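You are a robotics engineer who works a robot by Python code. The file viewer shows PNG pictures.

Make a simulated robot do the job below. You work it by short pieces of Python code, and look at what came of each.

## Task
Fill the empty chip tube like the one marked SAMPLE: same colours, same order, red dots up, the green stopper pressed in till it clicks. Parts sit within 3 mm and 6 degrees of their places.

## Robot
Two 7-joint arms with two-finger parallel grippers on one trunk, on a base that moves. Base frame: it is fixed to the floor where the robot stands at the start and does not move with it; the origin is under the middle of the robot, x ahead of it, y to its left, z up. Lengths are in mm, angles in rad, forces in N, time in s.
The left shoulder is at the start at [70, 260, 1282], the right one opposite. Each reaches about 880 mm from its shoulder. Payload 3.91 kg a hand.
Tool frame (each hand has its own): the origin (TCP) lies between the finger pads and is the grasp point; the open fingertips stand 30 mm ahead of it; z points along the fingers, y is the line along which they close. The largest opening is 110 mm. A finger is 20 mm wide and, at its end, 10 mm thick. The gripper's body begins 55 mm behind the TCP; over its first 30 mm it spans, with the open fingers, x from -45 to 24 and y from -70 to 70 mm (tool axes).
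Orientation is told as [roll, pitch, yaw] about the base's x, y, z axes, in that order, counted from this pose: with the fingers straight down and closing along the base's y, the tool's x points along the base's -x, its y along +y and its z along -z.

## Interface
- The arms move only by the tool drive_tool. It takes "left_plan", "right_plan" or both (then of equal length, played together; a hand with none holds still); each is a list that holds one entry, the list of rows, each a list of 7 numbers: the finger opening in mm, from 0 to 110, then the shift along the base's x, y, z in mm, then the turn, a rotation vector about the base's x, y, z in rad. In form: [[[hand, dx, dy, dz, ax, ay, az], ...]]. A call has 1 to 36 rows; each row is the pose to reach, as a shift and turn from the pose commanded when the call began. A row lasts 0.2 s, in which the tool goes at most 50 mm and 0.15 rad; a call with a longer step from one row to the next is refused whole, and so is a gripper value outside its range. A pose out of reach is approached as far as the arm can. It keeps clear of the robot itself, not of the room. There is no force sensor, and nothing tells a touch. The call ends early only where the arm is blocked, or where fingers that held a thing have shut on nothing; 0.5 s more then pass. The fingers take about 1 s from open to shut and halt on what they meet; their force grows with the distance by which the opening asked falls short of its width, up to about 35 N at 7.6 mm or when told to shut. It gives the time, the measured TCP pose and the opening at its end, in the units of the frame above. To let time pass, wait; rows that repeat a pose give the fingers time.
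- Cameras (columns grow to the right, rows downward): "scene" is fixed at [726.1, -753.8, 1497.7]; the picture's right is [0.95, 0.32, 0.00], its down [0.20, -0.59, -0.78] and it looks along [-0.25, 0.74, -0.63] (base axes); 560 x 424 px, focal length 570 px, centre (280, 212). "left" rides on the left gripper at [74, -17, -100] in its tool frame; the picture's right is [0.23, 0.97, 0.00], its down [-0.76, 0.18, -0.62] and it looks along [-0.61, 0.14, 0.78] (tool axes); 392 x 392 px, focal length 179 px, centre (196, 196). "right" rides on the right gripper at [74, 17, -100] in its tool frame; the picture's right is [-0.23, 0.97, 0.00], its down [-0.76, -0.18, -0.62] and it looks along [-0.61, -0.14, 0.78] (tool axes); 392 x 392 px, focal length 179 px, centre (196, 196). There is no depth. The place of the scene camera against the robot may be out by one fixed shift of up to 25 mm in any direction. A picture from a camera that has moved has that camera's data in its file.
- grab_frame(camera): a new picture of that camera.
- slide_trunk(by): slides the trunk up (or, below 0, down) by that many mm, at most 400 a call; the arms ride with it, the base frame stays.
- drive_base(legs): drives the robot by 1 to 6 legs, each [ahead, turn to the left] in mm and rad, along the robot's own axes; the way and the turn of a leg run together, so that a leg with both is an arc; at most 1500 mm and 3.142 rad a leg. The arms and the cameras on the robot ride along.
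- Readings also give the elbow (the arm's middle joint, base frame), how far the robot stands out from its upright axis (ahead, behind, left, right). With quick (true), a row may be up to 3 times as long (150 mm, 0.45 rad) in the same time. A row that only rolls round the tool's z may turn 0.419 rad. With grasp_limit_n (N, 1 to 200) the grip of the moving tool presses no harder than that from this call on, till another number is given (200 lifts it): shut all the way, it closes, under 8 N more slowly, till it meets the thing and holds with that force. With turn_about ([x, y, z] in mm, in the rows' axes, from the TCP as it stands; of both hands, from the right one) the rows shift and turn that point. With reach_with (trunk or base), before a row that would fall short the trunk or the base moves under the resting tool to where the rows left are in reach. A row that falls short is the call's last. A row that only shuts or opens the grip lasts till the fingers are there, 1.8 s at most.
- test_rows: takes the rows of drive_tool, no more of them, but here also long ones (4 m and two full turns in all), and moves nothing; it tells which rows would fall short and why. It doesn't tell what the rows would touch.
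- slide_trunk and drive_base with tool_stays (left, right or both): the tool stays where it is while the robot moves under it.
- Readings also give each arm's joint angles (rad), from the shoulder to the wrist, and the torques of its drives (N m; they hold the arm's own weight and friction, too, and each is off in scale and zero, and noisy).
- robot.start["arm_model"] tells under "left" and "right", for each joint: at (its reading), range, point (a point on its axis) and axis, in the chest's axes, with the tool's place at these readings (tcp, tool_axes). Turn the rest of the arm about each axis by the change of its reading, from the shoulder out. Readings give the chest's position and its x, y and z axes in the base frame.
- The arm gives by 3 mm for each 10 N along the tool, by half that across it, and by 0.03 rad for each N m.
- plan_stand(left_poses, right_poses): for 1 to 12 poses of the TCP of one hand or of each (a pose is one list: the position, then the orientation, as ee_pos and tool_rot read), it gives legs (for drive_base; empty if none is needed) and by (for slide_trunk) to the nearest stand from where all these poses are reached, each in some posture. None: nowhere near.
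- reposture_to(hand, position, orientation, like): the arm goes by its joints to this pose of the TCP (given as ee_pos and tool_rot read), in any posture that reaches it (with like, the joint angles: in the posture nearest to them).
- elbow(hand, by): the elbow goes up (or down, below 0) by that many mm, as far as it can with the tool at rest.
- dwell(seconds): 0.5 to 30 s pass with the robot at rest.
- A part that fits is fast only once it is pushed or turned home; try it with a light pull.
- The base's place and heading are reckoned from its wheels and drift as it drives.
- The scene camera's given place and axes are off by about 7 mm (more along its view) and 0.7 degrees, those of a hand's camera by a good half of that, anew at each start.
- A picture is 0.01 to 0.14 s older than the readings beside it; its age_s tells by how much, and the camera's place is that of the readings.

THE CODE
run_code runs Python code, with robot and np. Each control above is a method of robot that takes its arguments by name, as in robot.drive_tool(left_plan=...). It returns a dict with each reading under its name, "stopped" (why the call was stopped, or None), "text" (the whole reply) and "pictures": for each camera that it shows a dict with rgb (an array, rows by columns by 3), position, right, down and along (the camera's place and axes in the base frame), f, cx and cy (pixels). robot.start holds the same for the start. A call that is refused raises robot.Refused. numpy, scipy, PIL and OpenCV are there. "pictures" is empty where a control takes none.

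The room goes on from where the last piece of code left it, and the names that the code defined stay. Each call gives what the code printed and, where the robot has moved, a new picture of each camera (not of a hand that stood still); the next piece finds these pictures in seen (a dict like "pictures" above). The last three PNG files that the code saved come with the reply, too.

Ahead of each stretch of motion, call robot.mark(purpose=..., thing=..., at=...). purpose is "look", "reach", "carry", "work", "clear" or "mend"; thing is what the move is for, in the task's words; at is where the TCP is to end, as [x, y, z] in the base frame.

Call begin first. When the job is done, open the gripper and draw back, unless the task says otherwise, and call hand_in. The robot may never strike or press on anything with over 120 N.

Request:
begin()

```text
The code runs in /workdir/runs/start0.
time_s: 0.0
left_ee_pos: [576.1, -0.9, 1195.3]
left_tool_rot: [0.0, 0.0, 0.0]
left_finger_gap: 109.9
left_joint angles: [2.07, -0.161, -1.939, 1.028, -1.459, 0.649, 2.704]
left_joint torques: [21.11, 3.19, 2.5, -3.14, 0.29, -0.32, 0.28]
left_elbow: [395.6, 172.1, 1446.2]
right_ee_pos: [443.3, -452.7, 1192.0]
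right_tool_rot: [0.001, 0.0, 0.001]
right_finger_gap: 110.0
right_joint angles: [-0.475, 2.295, 0.483, 1.932, -1.215, 0.543, 2.377]
right_joint torques: [13.31, 11.23, 6.39, -4.22, 0.04, 0.02, 0.0]
right_elbow: [214.0, -534.9, 1503.2]
trunk travel left (down, up): [-792.0, 148.0]
robot x, y, heading: [-2.2, -1.2, -0.002]
stands out: [629.0, 284.0, 325.0, 619.0]
chest position: [1.0, -0.3, 1282.9]
chest axes: [[1.0, 0.0, -0.0002], [0.0, 1.0, 0.0002], [0.0002, -0.0002, 1.0]]
at 0 s; pictures: scene, right, left
```

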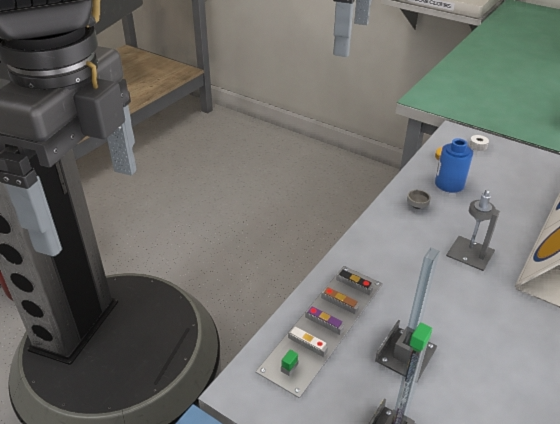

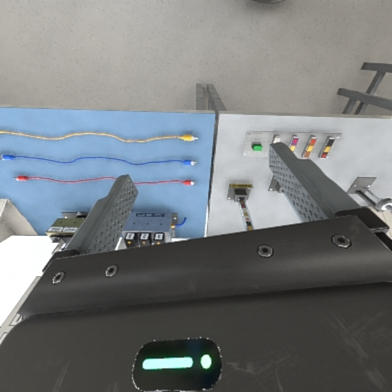

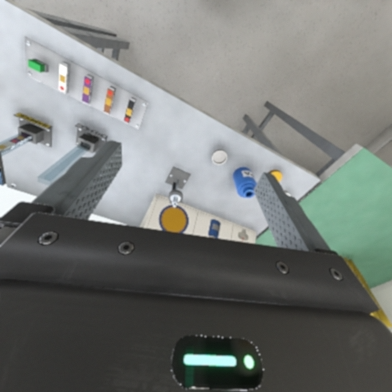

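```python
from PIL import Image
import cv2
print(robot.start.keys())
for k,p in robot.start['pictures'].items():
    print(k,{a:b for a,b in p.items() if a!='rgb'})
print(robot.start['arm_model'])
def zoom(p,box,s,name):
    im=Image.fromarray(np.asarray(p['rgb']).astype(np.uint8)).crop(box)
    im=im.resize((im.width*s,im.height*s),Image.BICUBIC); im.save(name)
P=robot.start['pictures']
zoom(P['scene'],(240,224,480,424),5,'a.png')
zoom(P['left'],(0,20,170,210),6,'b.png')
zoom(P['right'],(210,110,392,250),6,'c.png')
```

```text
dict_keys(['stopped', 'text', 'time_s', 'left_ee_pos', 'left_tool_rot', 'left_finger_gap', 'left_joint angles', 'left_joint torques', 'left_elbow', 'right_ee_pos', 'right_tool_rot', 'right_finger_gap', 'right_joint angles', 'right_joint torques', 'right_elbow', 'trunk travel left (down, up)', 'robot x, y, heading', 'stands out', 'chest position', 'chest axes', 'pictures', 'arm_model'])
scene {'position': array([ 726.1, -753.8, 1497.7]), 'right': array([0.9478, 0.3189, 0.    ]), 'down': array([ 0.2001, -0.5949, -0.7785]), 'along': array([-0.2482,  0.7378, -0.6277]), 'f': 569.9, 'cx': 280.0, 'cy': 212.0, 'age_s': 0.022}
right {'position': array([ 369.4, -433.9, 1292.3]), 'right': array([ 0.2281,  0.9737, -0.0016]), 'down': array([ 0.7615, -0.1773,  0.6235]), 'along': array([ 0.6067, -0.1434, -0.7819]), 'f': 178.7, 'cx': 196.0, 'cy': 196.0, 'age_s': 0.054}
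left {'position': array([ 502.8,  -17.9, 1294.8]), 'right': array([-2.279e-01,  9.736e-01, -6.000e-04]), 'down': array([0.7608, 0.1785, 0.6239]), 'along': array([ 0.6076,  0.1417, -0.7815]), 'f': 178.7, 'cx': 196.0, 'cy': 196.0, 'age_s': 0.018}
{'left': {'at': [2.07066, -0.16022, -1.93906, 1.0287, -1.45997, 0.64961, 2.70264], 'range': [[-1.15192, 2.96706], [-0.40143, 2.56563], [-2.56563, 2.56563], [0.03491, 2.51327], [-1.46608, 1.46608], [-2.00713, 2.00713], [-3.00197, 3.00197]], 'point': [[69.8, 188.1, 0.0], [69.8, 260.4, 0.0], [168.1, 242.4, 53.8], [398.9, 171.6, 167.2], [533.3, -20.1, 165.7], [575.8, -0.2, 104.0], [575.8, -0.3, 49.0]], 'axis': [[0.0, -1.0, 0.0002], [-0.4795, 0.0002, 0.8775], [-0.8663, 0.1594, -0.4734], [0.4977, 0.3551, -0.7913], [-0.7204, -0.3388, -0.6052], [-0.4249, 0.9052, -0.0008], [-0.0006, 0.0006, 1.0]], 'slides': [False, False, False, False, False, False, False], 'tcp': [575.9, -0.3, -86.0], 'tool_axes': [[-1.0, 0.0, -0.0006], [0.0, 1.0, -0.0006], [0.0006, -0.0006, -1.0]]}, 'right': {'at': [-0.4756, 2.29476, 0.48293, 1.93138, -1.21562, 0.54315, 2.37766], 'range': [[-1.15192, 2.96706], [-0.40143, 2.56563], [-2.56563, 2.56563], [0.03491, 2.51327], [-1.46608, 1.46608], [-2.00713, 2.00713], [-3.00197, 3.00197]], 'point': [[69.8, -187.5, 0.1], [69.8, -259.9, 0.1], [104.2, -344.9, 67.0], [213.8, -533.8, 220.1], [413.7, -424.0, 167.0], [442.7, -451.8, 100.7], [442.7, -451.8, 45.7]], 'axis': [[0.0, -1.0, 0.0002], [-0.8891, 0.0001, 0.4577], [0.3031, -0.749, 0.5891], [-0.1092, 0.5868, 0.8023], [0.6177, -0.5923, 0.5173], [0.6922, 0.7217, -0.0001], [0.0003, -0.0005, -1.0]], 'slides': [False, False, False, False, False, False, False], 'tcp': [442.7, -451.9, -89.3], 'tool_axes': [[-1.0, 0.0007, -0.0003], [0.0007, 1.0, -0.0005], [0.0003, -0.0005, -1.0]]}}
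at 0 s; pictures: a.png, b.png, c.png
```

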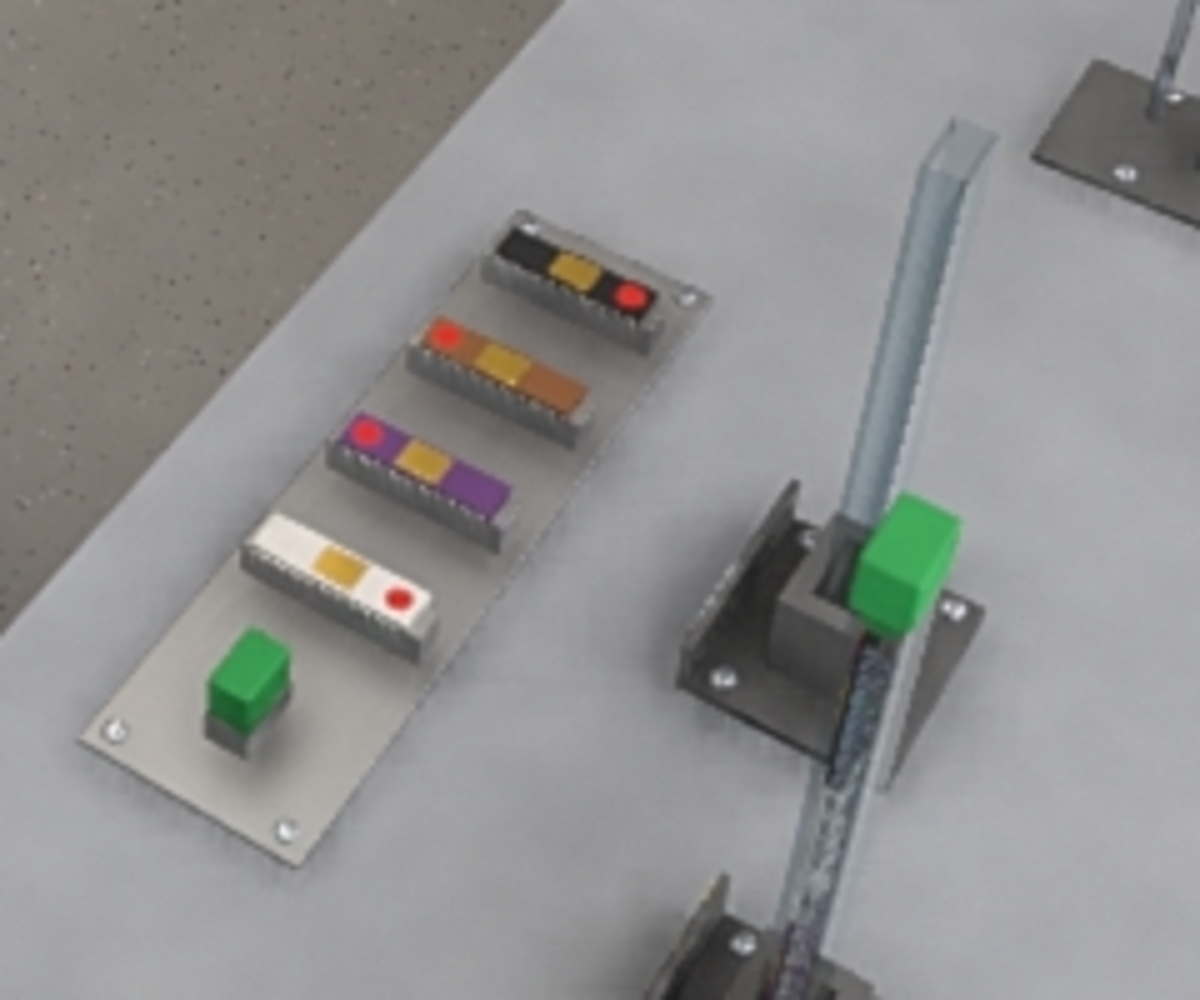

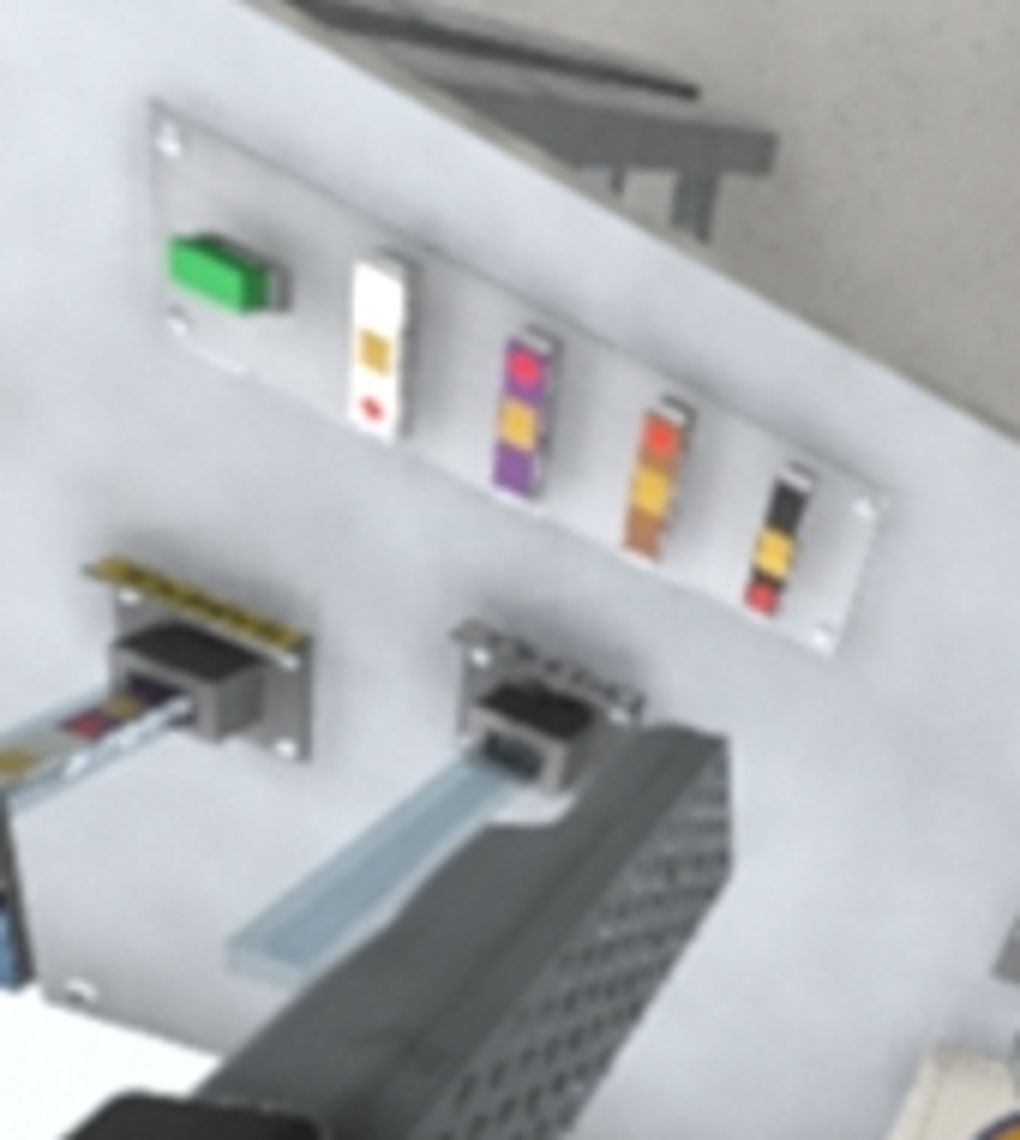

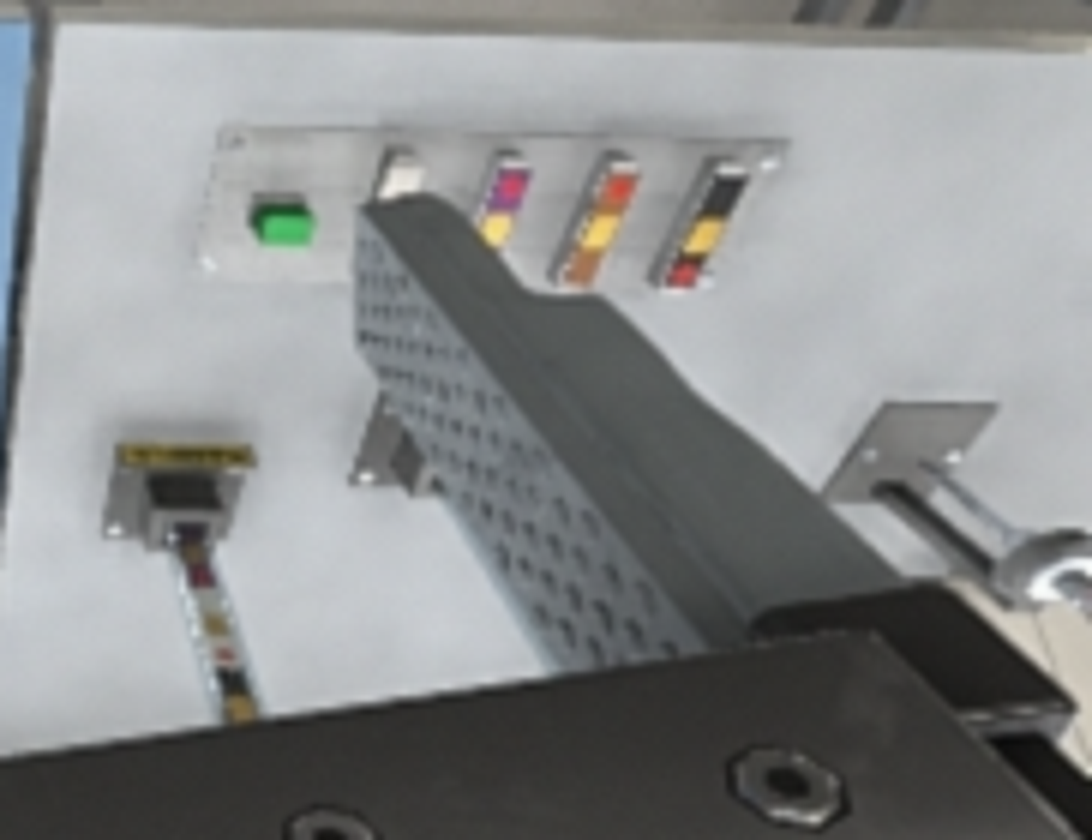

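```python
def ray(p,u,v):
    d=p['along']+p['right']*(u-p['cx'])/p['f']+p['down']*(v-p['cy'])/p['f']
    return np.array(p['position'],float),d/np.linalg.norm(d)
def tri(obs):
    A=np.zeros((3,3));b=np.zeros(3);rs=[]
    for p,u,v in obs:
        o,d=ray(p,u,v);M=np.eye(3)-np.outer(d,d);A+=M;b+=M@o;rs.append((o,M))
    X=np.linalg.solve(A,b)
    return X.round(1),[round(float(np.linalg.norm(M@(X-o))),1) for o,M in rs]
def proj(p,X):
    d=np.asarray(X,float)-p['position']
    z=d@p['along']
    return np.stack([p['cx']+p['f']*(d@p['right'])/z,p['cy']+p['f']*(d@p['down'])/z],-1)
def onz(p,u,v,z):
    o,d=ray(p,u,v);return (o+d*(z-o[2])/d[2]).round(1)
S=lambda u,v:(P['scene'],240+u/5,224+v/5)
L=lambda u,v:(P['left'],u/6,20+v/6)
Rr=lambda u,v:(P['right'],210+u/6,110+v/6)
pts={
'screw near-right':[S(115,731),L(168,139),Rr(233,138)],
'screw far-right':[S(287,831),L(178,323),Rr(208,263)],
'screw far-left':[S(688,298),L(822,637)],
'screw near-left':[S(530,228),L(863,505),Rr(769,161)],
'white dot':[S(399,599),L(371,408)],
'white gold':[S(340,567),L(375,352)],
'purple dot':[S(366,433),L(525,369),Rr(511,187)],
'purple gold':[S(424,461),L(519,425)],
'brown dot':[S(446,336),L(661,437),Rr(619,188)],
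'brown gold':[S(503,364),L(652,490),Rr(598,232)],
'black dot':[S(631,296),L(762,598),Rr(684,274)],
'black gold':[S(575,271),L(775,552),Rr(705,235)],
'stopper top':[S(250,665),L(208,277),Rr(286,228)],
'tube top':[S(958,150),L(290,965)],
'empty screw near-right':[S(723,679),L(481,654)],
'sample screw near-left':[S(743,943),L(290,660)],
}
for k,o in pts.items(): print(k,tri(o))
acc={}
for c in ['scene','left','right']:
    fr=[robot.grab_frame(camera=c) for i in range(8)]
    if c=='scene': print(fr[0].keys(), fr[-1].get('time_s'))
    p=dict(fr[0]['pictures'][c]); p['rgb']=np.mean([f['pictures'][c]['rgb'].astype(float) for f in fr],0); acc[c]=p
    print(c,np.std([f['pictures'][c]['rgb'].astype(float) for f in fr],0).mean())
zoom(acc['scene'],(370,236,460,424),7,'a.png')
zoom(acc['left'],(0,100,120,220),9,'b.png')
zoom(acc['scene'],(250,255,390,400),8,'c.png')
```

```text
screw near-right (array([ 556.2, -332.7,  850.4]), [9.2, 4.7, 11.8])
screw far-right (array([ 609.3, -346.4,  850. ]), [8.6, 4.3, 11.0])
screw far-left (array([ 669.9, -123.3,  858.5]), [3.0, 3.0])
screw near-left (array([ 616.3, -112.8,  849.8]), [10.5, 0.9, 11.0])
white dot (array([ 620.1, -272.1,  872.2]), [0.9, 0.9])
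white gold (array([ 602.1, -266.9,  872.6]), [0.7, 0.7])
purple dot (array([ 594.7, -224.5,  865.4]), [9.7, 2.6, 11.2])
purple gold (array([ 613.9, -223.4,  872.8]), [1.0, 1.0])
brown dot (array([ 606.1, -180.5,  864.8]), [10.3, 1.6, 11.3])
brown gold (array([ 624.9, -185.2,  863.9]), [10.4, 1.5, 11.4])
black dot (array([ 654.5, -146. ,  864. ]), [10.5, 0.8, 11.1])
black gold (array([ 636.4, -141.2,  864.4]), [10.3, 0.9, 11.0])
stopper top (array([ 589. , -316.9,  872.2]), [9.5, 3.6, 11.6])
tube top (array([ 735.7, -229.8, 1034.1]), [3.6, 3.6])
empty screw near-right (array([ 707.5, -258. ,  856.1]), [1.5, 1.5])
sample screw near-left (array([ 727.4, -334.4,  855.3]), [0.8, 0.8])
dict_keys(['stopped', 'text', 'taken', 'pictures']) None
scene 0.6904413747500278
left 5.424328012631575
right 6.792054838328896
at 0 s; pictures: a.png, b.png, c.png
```

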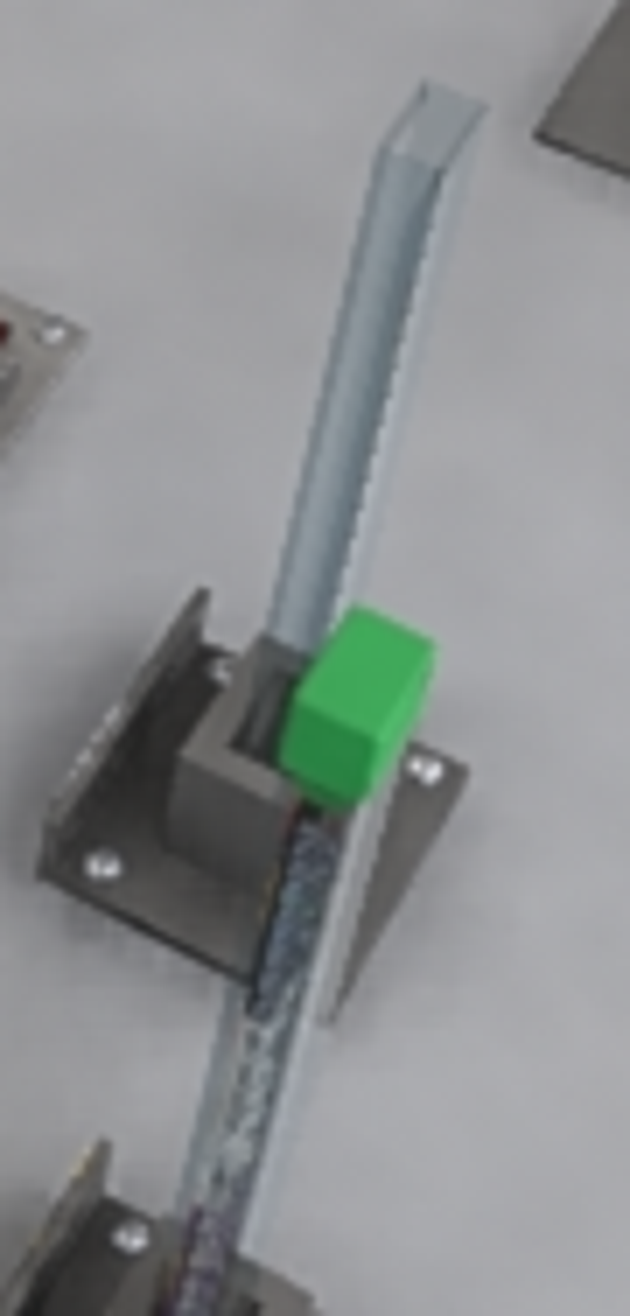

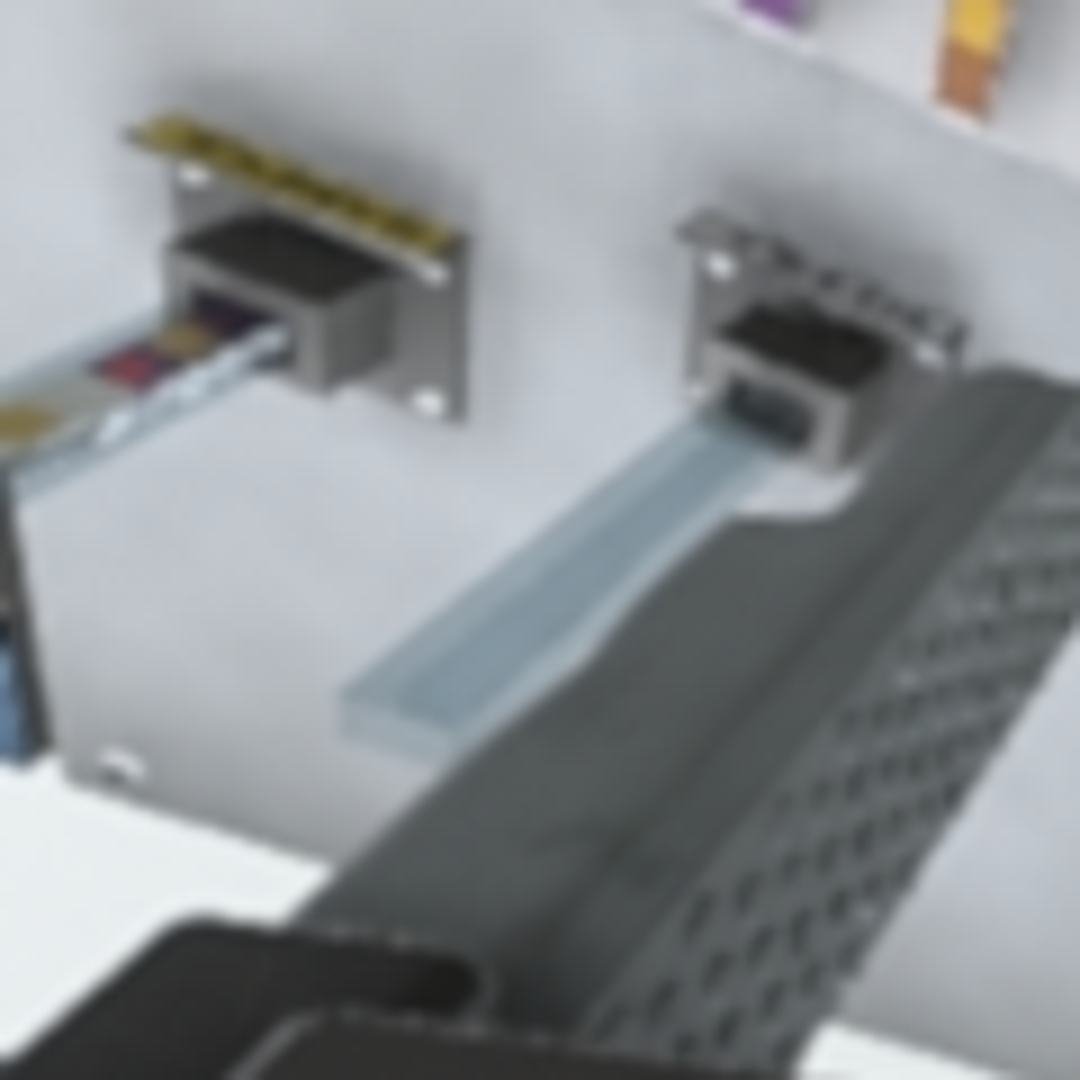

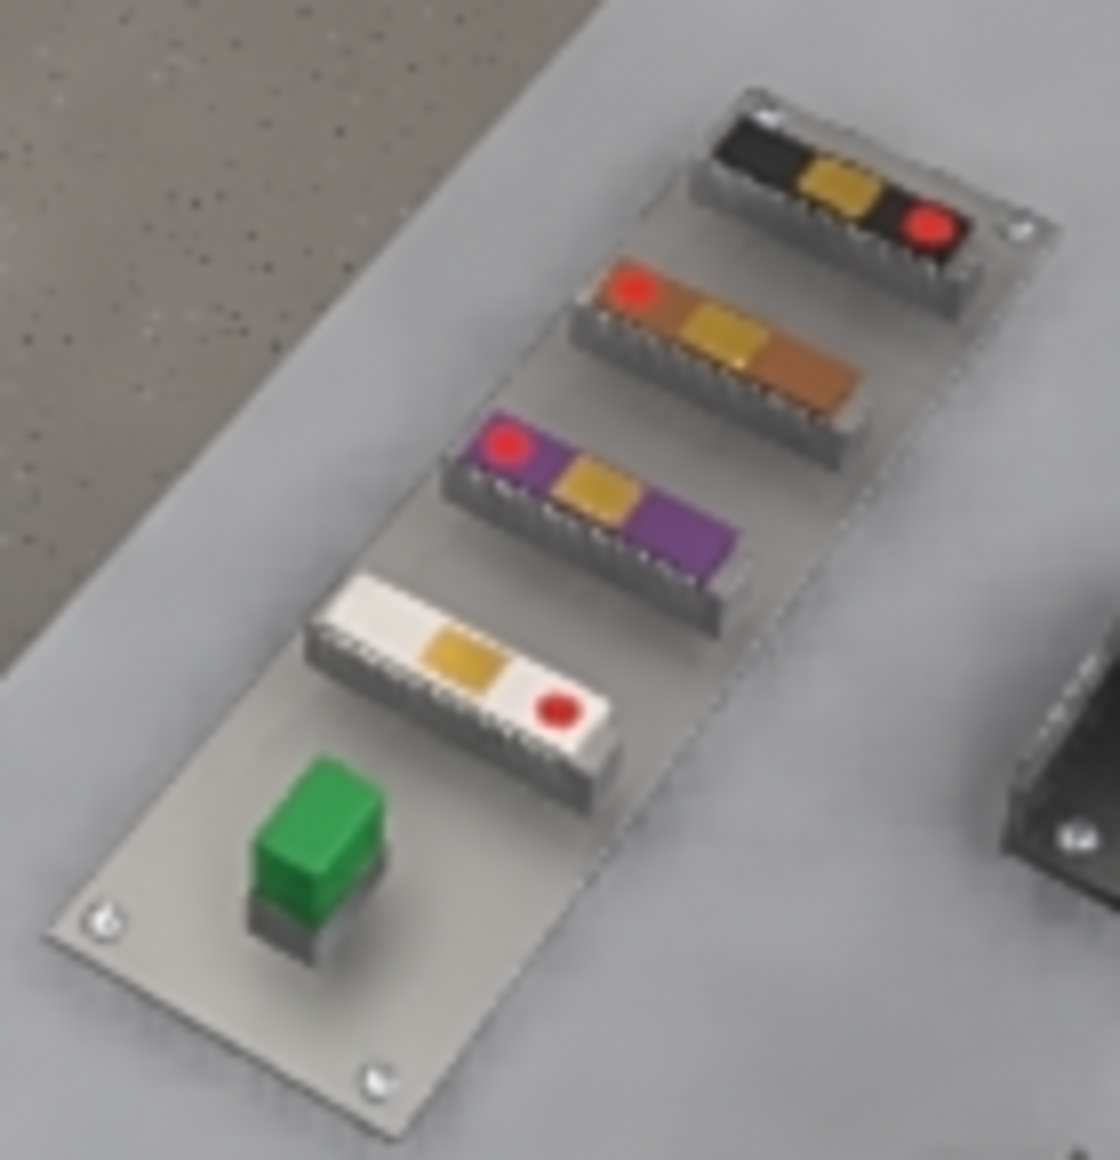

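```python
from scipy.spatial.transform import Rotation as Rot
from scipy.optimize import least_squares
def avg(c,n=16):
    fr=[robot.grab_frame(camera=c)['pictures'][c] for i in range(n)]
    p=dict(fr[-1]); p['rgb']=np.mean([f['rgb'].astype(float) for f in fr],0); return p
def zc(p,box,s,name=None,lo=None,hi=None,interp=cv2.INTER_CUBIC):
    a=np.asarray(p['rgb'],np.float32)[box[1]:box[3],box[0]:box[2]]
    if lo is None: lo,hi=0,255
    a=cv2.resize(a,None,fx=s,fy=s,interpolation=interp)
    a=np.clip((a-lo)/(hi-lo)*255,0,255).astype(np.uint8)
    if name: Image.fromarray(a).save(name)
    return a
import time
t=time.time()
A0={c:avg(c,24) for c in ['scene','left','right']}
print(time.time()-t)
for c in A0: print(c,{a:b for a,b in A0[c].items() if a!='rgb'})
zc(A0['scene'],(410,240,450,290),22,'a.png',100,190,cv2.INTER_NEAREST)
zc(A0['left'],(30,135,100,195),16,'b.png',110,220)
zc(A0['scene'],(395,315,445,375),18,'c.png',20,200)
for k,o in pts.items():
    if len(o)==3: print(k,tri(o[1:]))
```

```text
15.81960153579712
scene {'position': array([ 726.1, -753.8, 1497.7]), 'right': array([0.9478, 0.3189, 0.    ]), 'down': array([ 0.2001, -0.5949, -0.7785]), 'along': array([-0.2482,  0.7378, -0.6277]), 'f': 569.9, 'cx': 280.0, 'cy': 212.0, 'age_s': 0.022}
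left {'position': array([ 502.8,  -17.9, 1294.8]), 'right': array([-2.279e-01,  9.736e-01, -6.000e-04]), 'down': array([0.7608, 0.1785, 0.6239]), 'along': array([ 0.6076,  0.1417, -0.7815]), 'f': 178.7, 'cx': 196.0, 'cy': 196.0, 'age_s': 0.018}
right {'position': array([ 369.4, -433.9, 1292.3]), 'right': array([ 0.2281,  0.9737, -0.0016]), 'down': array([ 0.7615, -0.1773,  0.6235]), 'along': array([ 0.6067, -0.1434, -0.7819]), 'f': 178.7, 'cx': 196.0, 'cy': 196.0, 'age_s': 0.054}
screw near-right (array([ 558.9, -340.2,  834.6]), [4.0, 4.0])
screw far-right (array([ 613.8, -354. ,  834.6]), [3.3, 3.3])
screw near-left (array([ 619.2, -115.1,  834.8]), [1.8, 1.8])
purple dot (array([ 598.2, -229.3,  850.2]), [1.9, 1.9])
brown dot (array([ 609.3, -184.4,  849.7]), [1.9, 1.9])
brown gold (array([ 628.7, -189.3,  848.6]), [1.7, 1.7])
black dot (array([ 658.4, -149.1,  849.4]), [1.9, 1.9])
black gold (array([ 640.1, -144.2,  849.6]), [1.6, 1.6])
stopper top (array([ 592.8, -324.2,  856.7]), [2.6, 2.6])
at 0 s; pictures: a.png, b.png, c.png
```

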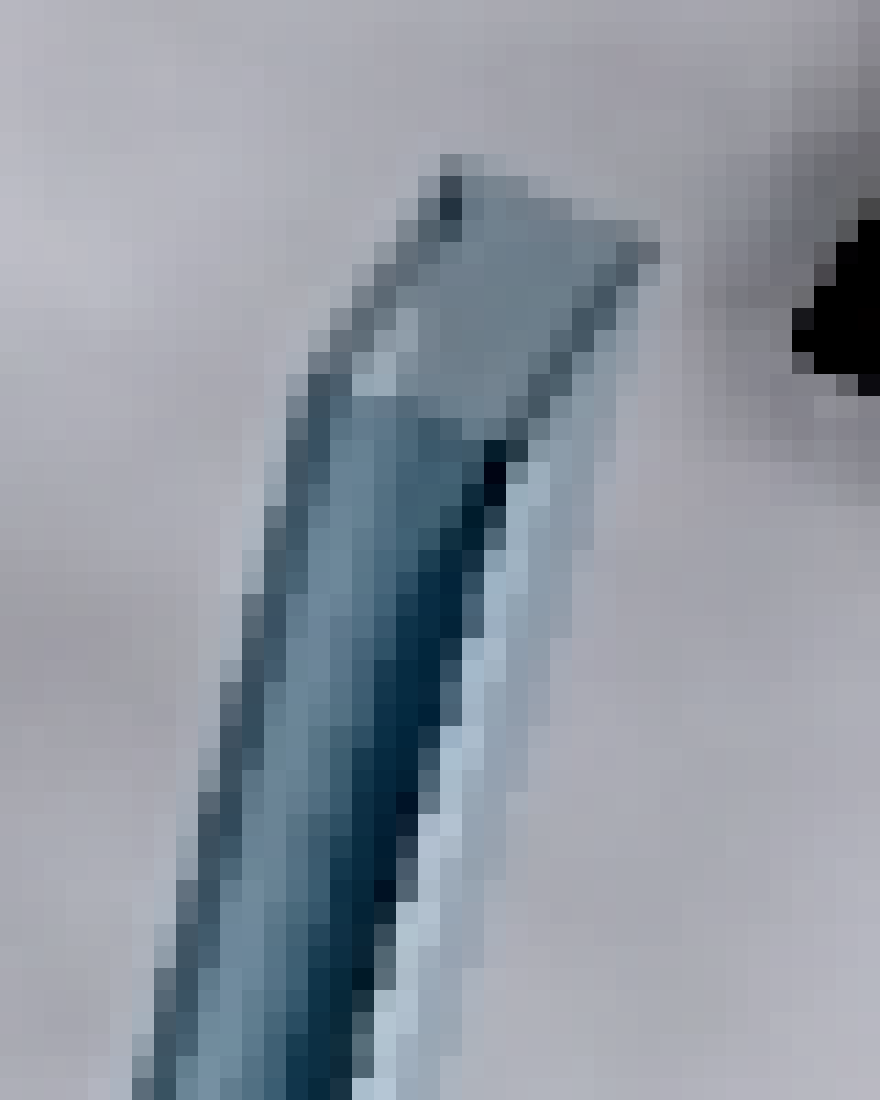

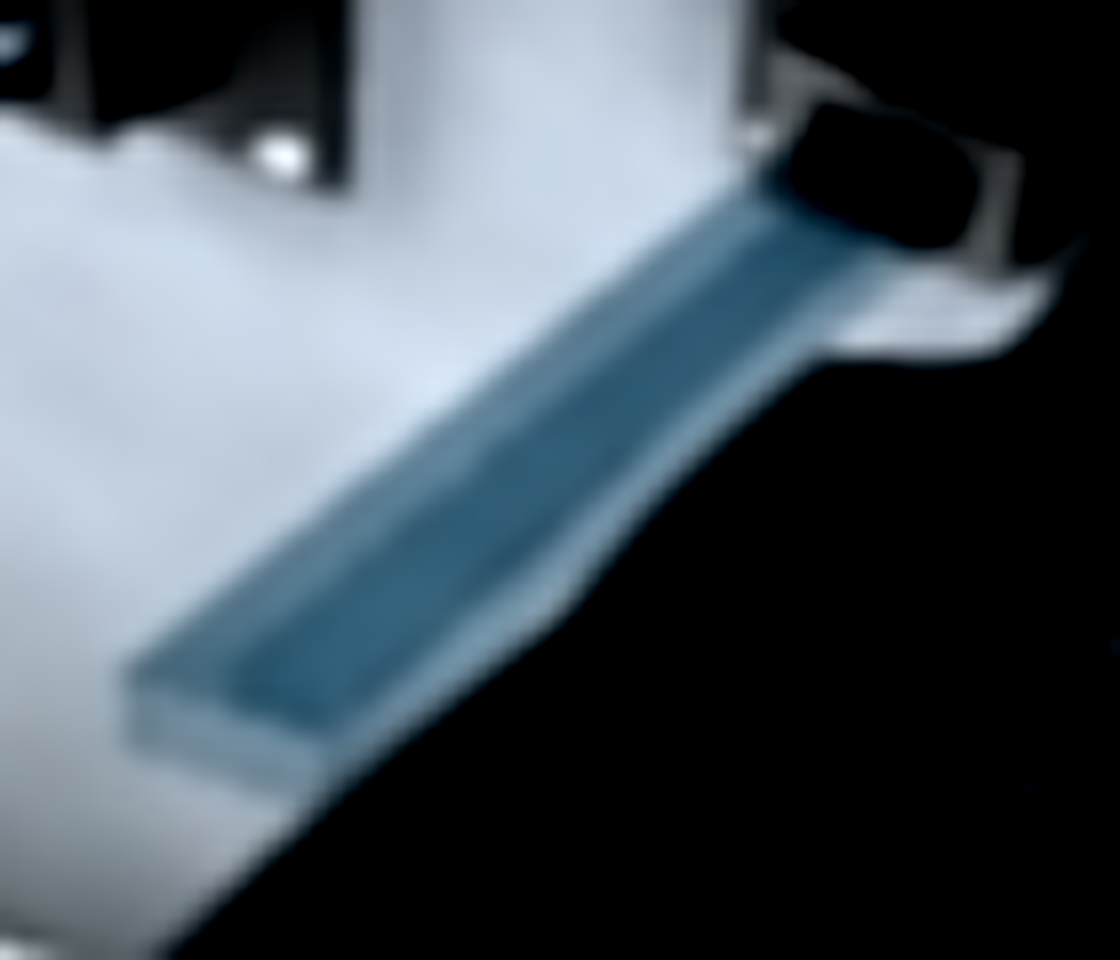

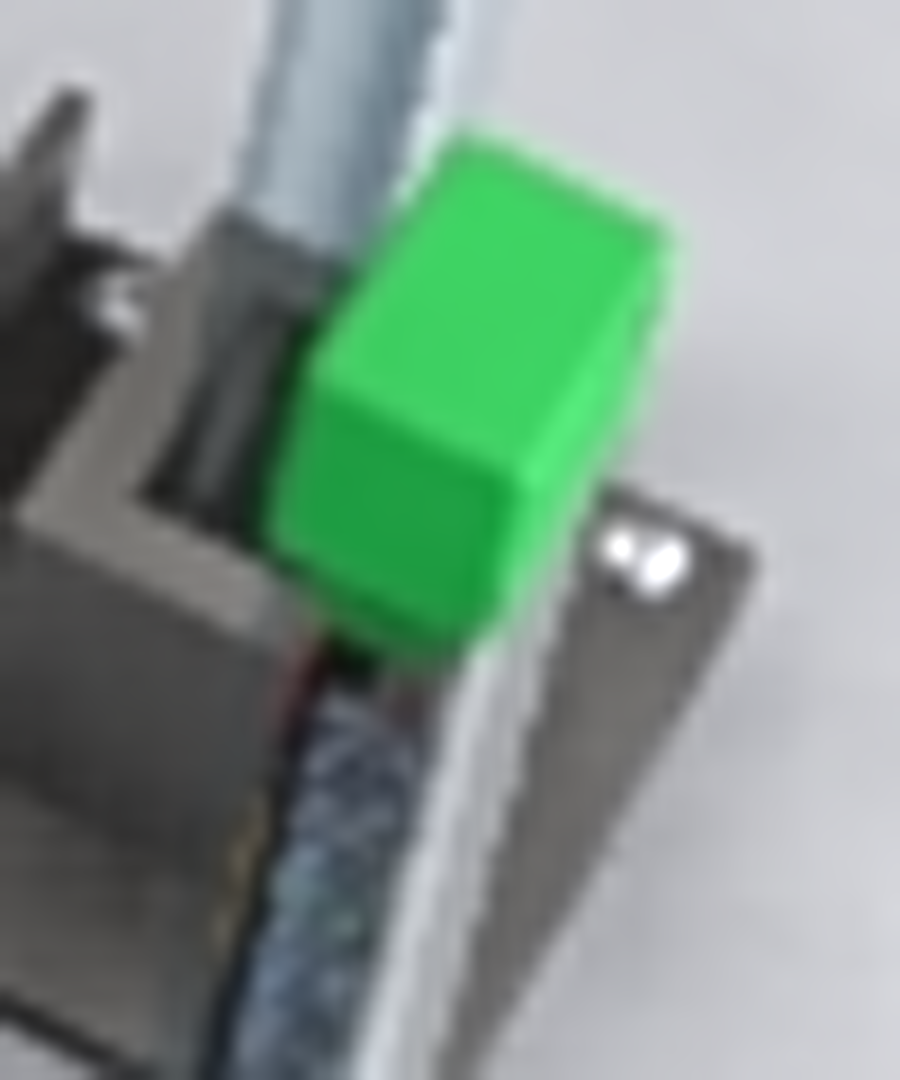

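```python
R0=np.diag([-1.,1,-1])
def Rof(rpy): return Rot.from_euler('xyz',rpy).as_matrix()@R0
def Ryp(yaw,pitch=0.): return Rof([0,np.radians(pitch),np.radians(yaw)])   # pitch -90: fingers point ahead
cmd={h:[np.array(robot.start[h+'_ee_pos'],float),Rof([0,0,0])] for h in ['left','right']}
def rows_of(poses,h='right'):
    p0,Rc=cmd[h]
    return [[[float(g)]+list(map(float,np.asarray(p)-p0))+list(map(float,Rot.from_matrix(R@Rc.T).as_rotvec())) for g,p,R in poses]]
psi=-15
ex=np.array([np.cos(np.radians(psi)),np.sin(np.radians(psi)),0]);ey=np.array([-ex[1],ex[0],0]);ez=np.array([0,0,1.])
T=np.array([737,-235,1018.])
seq=[(60,[540,-300,1080],Ryp(45)),(40,[590,-240,990],Ryp(110)),(30,[598,-229,930],Ryp(165)),(30,[598,-229,870],Ryp(165)),
     (15,[598,-229,930],Ryp(165)),(15,[600,-225,1000],Ryp(75,-10)),(15,[620,-215,1060],Ryp(15,-45)),(15,T-22*ex+55*ez,Ryp(-15,-90)),(15,T-22*ex+12*ez,Ryp(-15,-90)),
     (30,T-90*ex+30*ez,Ryp(-15,-70)),(30,[625,-278,930],Ryp(-15)),(30,[625,-278,870],Ryp(-15)),(30,[625,-278,930],Ryp(-15)),(15,T-22*ex+55*ez,Ryp(-15,-90)),
     (30,T-90*ex+30*ez,Ryp(-15,-70)),(30,[658,-149,930],Ryp(-15)),(30,[658,-149,870],Ryp(-15)),(30,[658,-149,930],Ryp(-15)),(15,T-22*ex+55*ez,Ryp(-15,-90)),
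     (30,[593,-324,930],Ryp(-15)),(30,[593,-324,877],Ryp(-15)),(30,[620,-300,1080],Ryp(-15)),(30,T+60*ez,Ryp(-15)),(30,T+30*ez,Ryp(-15))]
r=robot.test_rows(right_plan=rows_of(seq)); print(r)
zc(A0['scene'],(0,0,160,270),4,'a.png')
```

```text
{'stopped': None, 'text': 'right hand would fall short: row 2, 3, 4, 5, 6, 7, 8, 9, 10, 11, 12, 13, 14, 15, 16, 17, 18, 19, 20, 21, 22, 23, 24 (row 2: joint 1, 2 at its end (1 is at the shoulder); short by 96.0 mm and 0.908 rad; another posture of the arm reaches the last pose; with reach_with the robot looks for a place from which the rows are in reach)', 'right hand would fall short': 'row 2, 3, 4, 5, 6, 7, 8, 9, 10, 11, 12, 13, 14, 15, 16, 17, 18, 19, 20, 21, 22, 23, 24 (row 2: joint 1, 2 at its end (1 is at the shoulder); short by 96.0 mm and 0.908 rad; another posture of the arm reaches the last pose; with reach_with the robot looks for a place from which the rows are in reach)', 'pictures': {}}
at 0 s; pictures: scene, a.png
```

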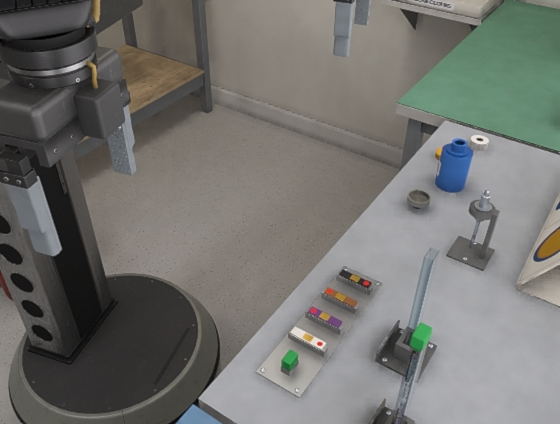

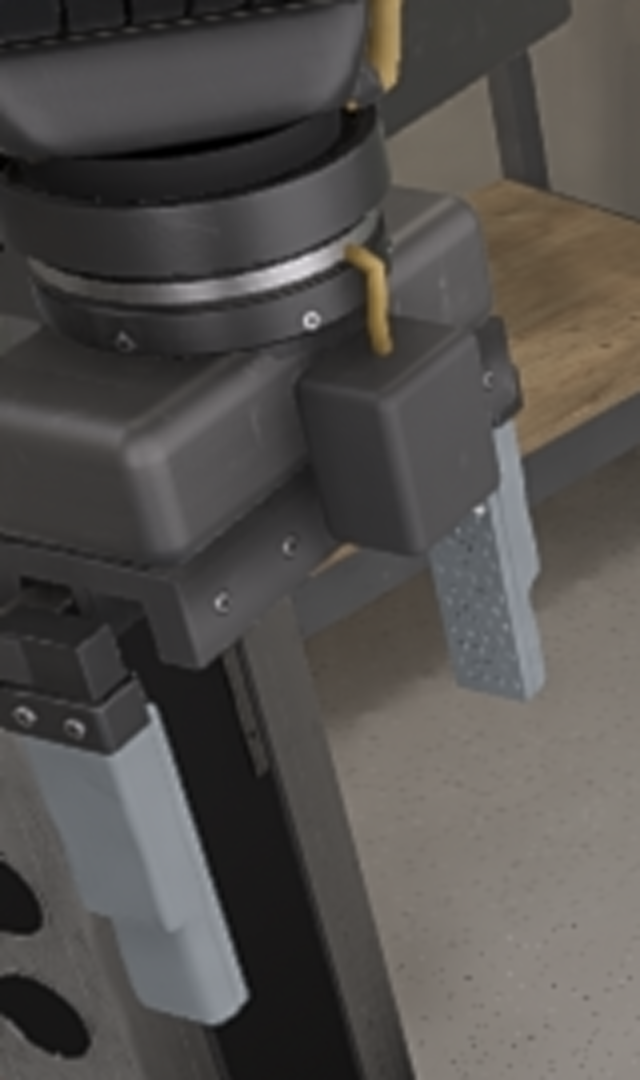

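```python
AM=robot.start['arm_model']
def rodr(a,t):
    K=np.array([[0,-a[2],a[1]],[a[2],0,-a[0]],[-a[1],a[0],0]]);return np.eye(3)+np.sin(t)*K+(1-np.cos(t))*K@K
AMn={h:dict(at=np.array(m['at']),rng=np.array(m['range']),pt=np.array(m['point']),ax=np.array([np.array(a)/np.linalg.norm(a) for a in m['axis']]),tcp=np.array(m['tcp']),R=np.array(m['tool_axes']).T) for h,m in AM.items()}
def fk(h,q,jac=False):
    m=AMn[h];R=np.eye(3);t=np.zeros(3);ps=[];axs=[]
    for i in range(7):
        ps.append(R@m['pt'][i]+t);axs.append(R@m['ax'][i])
        Ri=rodr(m['ax'][i],q[i]-m['at'][i]);ti=m['pt'][i]-Ri@m['pt'][i]
        t=R@ti+t;R=R@Ri
    p=R@m['tcp']+t;Rt=R@m['R']
    if jac:
        axs=np.array(axs);ps=np.array(ps)
        return p,Rt,np.vstack([np.cross(axs,p-ps).T,axs.T*300]),ps
    return p,Rt
def ik(h,p,R,q0,n=60,center=0.0):
    m=AMn[h];q=np.array(q0,float);lo,hi=m['rng'].T
    for it in range(n):
        pp,RR,J,ps=fk(h,q,True)
        e=np.r_[p-pp,300*Rot.from_matrix(R@RR.T).as_rotvec()]
        Ji=J.T@np.linalg.inv(J@J.T+100*np.eye(6))
        dq=Ji@e
        if center and it<n-8:
            g=np.exp(-(q-lo)*5)-np.exp(-(hi-q)*5)
            dq+=(np.eye(7)-np.linalg.pinv(J)@J)@g*center/ max(np.abs(g).max(),0.05)
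        s=np.abs(dq).max()
        if s>0.4:dq*=0.4/s
        q=np.clip(q+dq,lo,hi)
    pp,RR,J,ps=fk(h,q,True)
    e=np.r_[p-pp,300*Rot.from_matrix(R@RR.T).as_rotvec()]
    return q,np.linalg.norm(e),np.minimum(q-lo,hi-q).min(),ps[3]
np.set_printoptions(precision=2,suppress=True,linewidth=160)
keys={'purple':([598,-229,870],Ryp(165)),'white':([625,-278,870],Ryp(-15)),'black':([658,-149,870],Ryp(-15)),'ins':(T-22*ex+30*ez,Ryp(-15,-90)),'stop':(T+30*ez,Ryp(-15))}
rng=np.random.default_rng(0)
for h in ['right']:
  for dz in [0,-150,-300]:
    ch=np.array([1,-0.3,1282.9+dz])
    for k,(p,R) in keys.items():
        sols=[]
        for i in range(14):
            lo,hi=AMn[h]['rng'].T
            q,e,mg,el=ik(h,np.array(p)-ch,R,AMn[h]['at'] if i==0 else rng.uniform(lo,hi),50,0.1)
            if e<1 and all(np.abs(q-s[0]).max()>0.6 for s in sols): sols.append((q,mg,el+ch))
        for s in sols: print(h,dz,k,s[0],round(s[1],2),s[2].round())
```

```text
right 0 purple [ 1.63 -0.39  2.37  1.29  0.82  0.25  0.86] 0.01 [ 430. -137. 1281.]
right 0 purple [ 1.46  0.36 -1.95  1.2  -1.14  0.05 -0.43] 0.32 [ 432. -366. 1232.]
right 0 purple [ 0.56 -0.06  0.05  1.37 -0.23 -1.94 -2.67] 0.07 [ 299. -238.  980.]
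right 0 white [ 0.68  0.07 -0.22  1.17  0.65 -1.89 -0.23] 0.12 [ 331. -280. 1007.]
right 0 white [ 1.47  0.37 -2.    1.03 -1.12  0.15  2.55] 0.35 [ 430. -372. 1232.]
right 0 white [ 1.54 -0.28  2.21  1.09  0.97  0.26 -2.21] 0.12 [ 441. -180. 1254.]
right 0 white [ 0.73 -0.04  0.39  1.09 -0.98 -1.91  0.94] 0.09 [ 344. -257. 1020.]
right 0 black [ 1.43 -0.03 -2.09  0.59 -1.14  0.34  2.56] 0.32 [ 442. -224. 1214.]
right 0 black [ 1.41 -0.34  2.    0.56  1.17  0.31 -1.63] 0.06 [ 430. -160. 1211.]
right 0 black [ 0.91 -0.22 -0.23  0.67  1.04 -1.63 -0.46] 0.18 [ 379. -169. 1080.]
right 0 ins [ 0.91  0.41 -1.49  1.47  1.25 -0.91  0.5 ] 0.22 [ 357. -383. 1065.]
right 0 ins [ 0.53  0.16 -0.68  1.54  0.87 -0.53  0.05] 0.56 [ 281. -302.  970.]
right 0 ins [ 1.64  0.31 -2.43  1.61 -0.2  -1.52  2.61] 0.14 [ 438. -356. 1285.]
right 0 ins [ 1.62  0.16 -2.37  1.49 -1.18 -1.45 -2.75] 0.19 [ 449. -299. 1280.]
right 0 stop [ 1.37 -0.11 -0.12  0.29  0.82 -1.7  -0.42] 0.25 [ 445. -216. 1239.]
right 0 stop [ 1.33  0.02  0.14  0.38 -0.77 -1.76  0.97] 0.25 [ 446. -272. 1223.]
right -150 purple [ 1.87  0.36 -2.18  1.45 -1.11  0.33 -0.23] 0.36 [ 423. -371. 1222.]
right -150 white [ 1.81  0.41 -2.12  1.28 -1.2   0.34  2.7 ] 0.27 [ 421. -388. 1203.]
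right -150 white [ 1.86 -0.32  2.25  1.31  1.07  0.41 -2.31] 0.08 [ 427. -163. 1220.]
right -150 black [ 1.74  0.07 -2.08  0.93 -1.26  0.43  2.71] 0.2 [ 447. -261. 1182.]
right -150 ins [ 1.69  0.54 -2.13  1.8   0.55 -1.48  1.53] 0.43 [ 408. -433. 1158.]
right -150 ins [ 0.72  0.09 -0.57  1.76  0.99 -0.83 -0.32] 0.48 [ 339. -277.  864.]
right -150 ins [ 1.72  0.55 -2.    1.81 -0.21 -1.49  2.15] 0.52 [ 406. -435. 1171.]
right -150 stop [ 1.61 -0.09 -0.22  0.23  0.69 -1.92 -0.32] 0.09 [ 446. -220. 1179.]
right -300 purple [ 2.23 -0.39  2.41  1.45  1.09  0.66  0.86] 0.02 [ 367. -137. 1186.]
right -300 purple [ 2.18  0.31 -2.27  1.44 -1.17  0.64 -0.26] 0.3 [ 384. -353. 1178.]
right -300 white [ 2.15 -0.26  2.34  1.28  1.16  0.7  -2.25] 0.14 [ 392. -183. 1170.]
right -300 black [ 2.05 -0.01 -2.32  0.92 -1.27  0.82  2.7 ] 0.2 [ 417. -235. 1137.]
right -300 black [ 2.06 -0.33  2.47  0.9   1.3   0.8  -1.77] 0.07 [ 404. -157. 1134.]
right -300 ins [ 1.47  0.57 -1.1   1.81 -0.59 -1.48  1.74] 0.53 [ 405. -440.  965.]
right -300 ins [ 1.44  0.58 -1.24  1.82  0.2  -1.48  1.09] 0.53 [ 402. -444.  950.]
right -300 ins [ 1.01 -0.14 -0.34  1.75  1.16 -0.97 -0.84] 0.26 [ 402. -198.  808.]
right -300 ins [ 2.32  0.2  -2.39  1.75 -1.12 -0.94 -2.89] 0.11 [ 362. -313. 1221.]
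at 0 s; pictures: none, as the robot has not moved
```

```python
from scipy.spatial.transform import Slerp
def Rz(a): return Rot.from_euler('z',a).as_matrix()
def dense(seq,dp=25,da=0.12):
    out=[seq[0]]
    for (g0,p0,Ra),(g1,p1,Rb) in zip(seq[:-1],seq[1:]):
        p0=np.array(p0,float);p1=np.array(p1,float);w=Rot.from_matrix(Rb@Ra.T).as_rotvec()
        n=max(1,int(np.ceil(max(np.linalg.norm(p1-p0)/dp,np.linalg.norm(w)/da))))
        for i in range(1,n+1): out.append((g0+(g1-g0)*i/n,p0+(p1-p0)*i/n,Rot.from_rotvec(w*i/n).as_matrix()@Ra))
    return out
def stand(adv,turn):
    return np.array([adv*np.cos(turn/2),adv*np.sin(turn/2),0])
def sim(adv,turn,dz,show=False):
    ch=stand(adv,turn)+np.array([1,-0.3,1282.9+dz]);Rb=Rz(turn)
    D=dense(seq);q=np.array([2.0,0.6,-2.2,1.5,-1.15,0.3,1.7]);res=[]
    for i,(g,p,R) in enumerate(D):
        q,e,mg,el=ik('right',Rb.T@(np.array(p)-ch),Rb.T@R,q,40 if i==0 else 11,0.03)
        res.append(np.r_[q,e,mg,Rb@el+ch])
    res=np.array(res)
    if show: print(res[::3])
    return res[:,7].max().round(1),res[:,8].min().round(2),np.abs(np.diff(res[:,:7],axis=0)).max().round(2)
Mi=np.diag([1.,-1,1])
def proxy(adv,turn,dz):
    b=stand(adv,turn)+np.array([0,0,dz]);Rb=Rz(turn)
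    s=[(100,[540,150,1180],Ryp(0))]+[(g,Mi@Rb.T@(np.array(p)-b),Mi@Rb.T@R@Mi) for g,p,R in seq]
    return robot.test_rows(left_plan=rows_of(s,'left'))['text'][:260]
for adv,turn,dz in [(100,0,0),(60,0.3,0),(100,0.25,0),(100,0.25,-80),(60,0.3,-100),(0,0.5,0),(0,0.5,-100),(60,0.5,-50)]:
    print(adv,turn,dz,sim(adv,turn,dz),proxy(adv,turn,dz))
```

```text
100 0 0 (np.float64(284.8), np.float64(0.0), np.float64(1.32)) left hand would fall short: row 9, 10, 11, 12, 15, 16, 17, 20, 21 (row 9: joint 7 at its end (1 is at the shoulder); short by 76.0 mm and 0.733 rad; another posture of the arm reaches the last pose; with reach_with the robot looks for a place from which the ro
60 0.3 0 (np.float64(338.6), np.float64(0.0), np.float64(0.65)) left hand would fall short: row 9, 12, 13, 14, 15, 17, 18, 19, 20, 21, 22, 23, 24, 25 (row 9: joint 3, 7 at its end (1 is at the shoulder); short by 62.0 mm and 0.611 rad; another posture of the arm reaches the last pose; with reach_with the robot looks for a 
100 0.25 0 (np.float64(421.7), np.float64(0.0), np.float64(0.83)) left hand would fall short: row 8, 9, 12, 13, 14, 15, 17, 18, 19, 20, 21, 22, 23, 24, 25 (row 8: joint 3, 4 at its end (1 is at the shoulder); short by 6.0 mm and 0.105 rad; another posture of the arm reaches the last pose; with reach_with the robot looks for 
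100 0.25 -80 (np.float64(616.2), np.float64(0.0), np.float64(1.6)) left hand would fall short: row 8, 9, 10, 11, 12, 13, 14, 15, 16, 17, 18, 19, 20, 21 (row 8: joint 3, 4 at its end (1 is at the shoulder); short by 14.0 mm and 0.279 rad; another posture of the arm reaches the last pose; with reach_with the robot looks for a p
60 0.3 -100 (np.float64(677.9), np.float64(0.0), np.float64(1.95)) left hand would fall short: row 9, 10, 11, 12, 13, 15, 16, 17, 18, 19, 20, 21 (row 9: joint 3, 4, 7 at its end (1 is at the shoulder); short by 82.0 mm and 0.82 rad; another posture of the arm reaches the last pose; with reach_with the robot looks for a place 
0 0.5 0 (np.float64(73.1), np.float64(0.0), np.float64(1.71)) left hand would fall short: row 2, 3, 9, 10, 11, 12, 13, 14, 15, 17, 18, 19, 20, 21, 22, 23, 24, 25 (row 2: joint 3, 5 at its end (1 is at the shoulder); short by 39.0 mm and 0.017 rad; another posture of the arm reaches the last pose; with reach_with the robo
0 0.5 -100 (np.float64(556.6), np.float64(0.0), np.float64(1.75)) left hand would fall short: row 2, 3, 9, 10, 11, 12, 15, 16, 17, 20, 21, 23, 24 (row 2: joint 3, 5 at its end (1 is at the shoulder); short by 67.0 mm and 0.052 rad; another posture of the arm reaches the last pose; with reach_with the robot looks for a place 
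60 0.5 -50 (np.float64(711.7), np.float64(0.0), np.float64(1.86)) left hand would fall short: row 2, 3, 8, 9, 10, 11, 12, 13, 15, 16, 17, 18, 19, 20, 21 (row 2: joint 3, 5 at its end (1 is at the shoulder); short by 77.0 mm and 0.052 rad; another posture of the arm reaches the last pose; with reach_with the robot looks for a
at 0 s; pictures: scene
```

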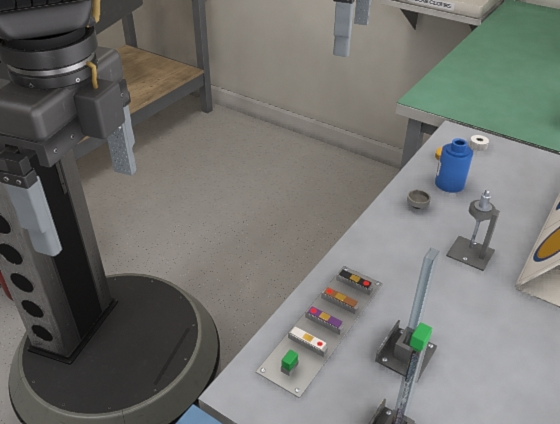

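```python
def proxy2(bx,by,turn,dz,sq=None):
    b=bx*ex+by*ey+np.array([0,0,dz]);Rb=Rz(turn)
    s=[(100,[540,200,1130],Ryp(0))]+[(g,Mi@Rb.T@(np.array(p)-b),Mi@Rb.T@R@Mi) for g,p,R in (sq or seq)]
    return robot.test_rows(left_plan=rows_of(s,'left'))['text'][:150].replace('left hand would fall short','')
t=time.time()
for dz in [0,100]:
  for by in [150,250,350]:
    for bx in [40,120]:
      for turn in [-0.26,0.2]:
        print(bx,by,turn,dz,proxy2(bx,by,turn,dz))
print(time.time()-t)
```

```text
40 150 -0.26 0 : row 24, 25 (row 24: joint 3 at its end (1 is at the shoulder); short by 35.0 mm and 0.0 rad; another posture of the arm re
40 150 0.2 0 : row 12, 13, 14, 15, 17, 18, 19, 20 (row 12: joint 5 at its end (1 is at the shoulder); short by 126.0 mm and 1.134 rad; an
120 150 -0.26 0 : row 12, 13, 14, 15, 17, 18, 19, 20, 21, 22, 23, 24, 25 (row 12: the arm would meet the robot's body; short by 122.0 mm and
120 150 0.2 0 : row 2, 3, 8, 9, 11, 12, 13, 14, 15, 16, 17, 18, 19, 20, 21, 22, 23, 24, 25 (row 2: joint 3, 5 at its end (1 is at the shou
40 250 -0.26 0 : row 24, 25 (row 24: joint 3 at its end (1 is at the shoulder); short by 39.0 mm and 0.0 rad; another posture of the arm re
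40 250 0.2 0 : row 2, 3 (row 2: joint 3, 5 at its end (1 is at the shoulder); short by 104.0 mm and 0.14 rad; another posture of the arm 
120 250 -0.26 0 : row 17 (row 17: the arm can't take that pose from this posture; short by 124.0 mm and 1.117 rad; another posture of the ar
120 250 0.2 0 : row 2, 3, 9, 10, 11, 17, 18 (row 2: joint 3, 5 at its end (1 is at the shoulder); short by 131.0 mm and 0.175 rad; another
40 350 -0.26 0 : row 24, 25 (row 24: joint 3 at its end (1 is at the shoulder); short by 69.0 mm and 0.0 rad; another posture of the arm re
40 350 0.2 0 : row 2, 3, 4 (row 2: joint 3, 5 at its end (1 is at the shoulder); short by 207.0 mm and 0.209 rad; another posture of the 
120 350 -0.26 0 every row is in reach
120 350 0.2 0 : row 2, 3, 4, 5, 10 (row 2: joint 3, 5 at its end (1 is at the shoulder); short by 231.0 mm and 0.227 rad; another posture 
40 150 -0.26 100 : row 24, 25 (row 24: joint 3 at its end (1 is at the shoulder); short by 32.0 mm and 0.0 rad; another posture of the arm re
40 150 0.2 100 every row is in reach
120 150 -0.26 100 : row 12, 14 (row 12: the arm would meet the robot's body; short by 15.0 mm and 0.14 rad; another posture of the arm reaches
120 150 0.2 100 : row 12, 13, 17, 18, 19, 20 (row 12: the arm can't take that pose from this posture; short by 95.0 mm and 0.855 rad; anothe
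40 250 -0.26 100 : row 24, 25 (row 24: joint 3 at its end (1 is at the shoulder); short by 32.0 mm and 0.0 rad; another posture of the arm re
40 250 0.2 100 every row is in reach
120 250 -0.26 100 every row is in reach
120 250 0.2 100 : row 2, 3 (row 2: joint 3, 5 at its end (1 is at the shoulder); short by 97.0 mm and 0.105 rad; another posture of the arm 
40 350 -0.26 100 : row 24, 25 (row 24: joint 3 at its end (1 is at the shoulder); short by 57.0 mm and 0.0 rad; another posture of the arm re
40 350 0.2 100 : row 2, 3 (row 2: joint 3, 5 at its end (1 is at the shoulder); short by 154.0 mm and 0.14 rad; another posture of the arm 
120 350 -0.26 100 every row is in reach
120 350 0.2 100 : row 2, 3 (row 2: joint 3, 5 at its end (1 is at the shoulder); short by 206.0 mm and 0.209 rad; another posture of the arm
23.51261830329895
at 0 s; pictures: scene
```

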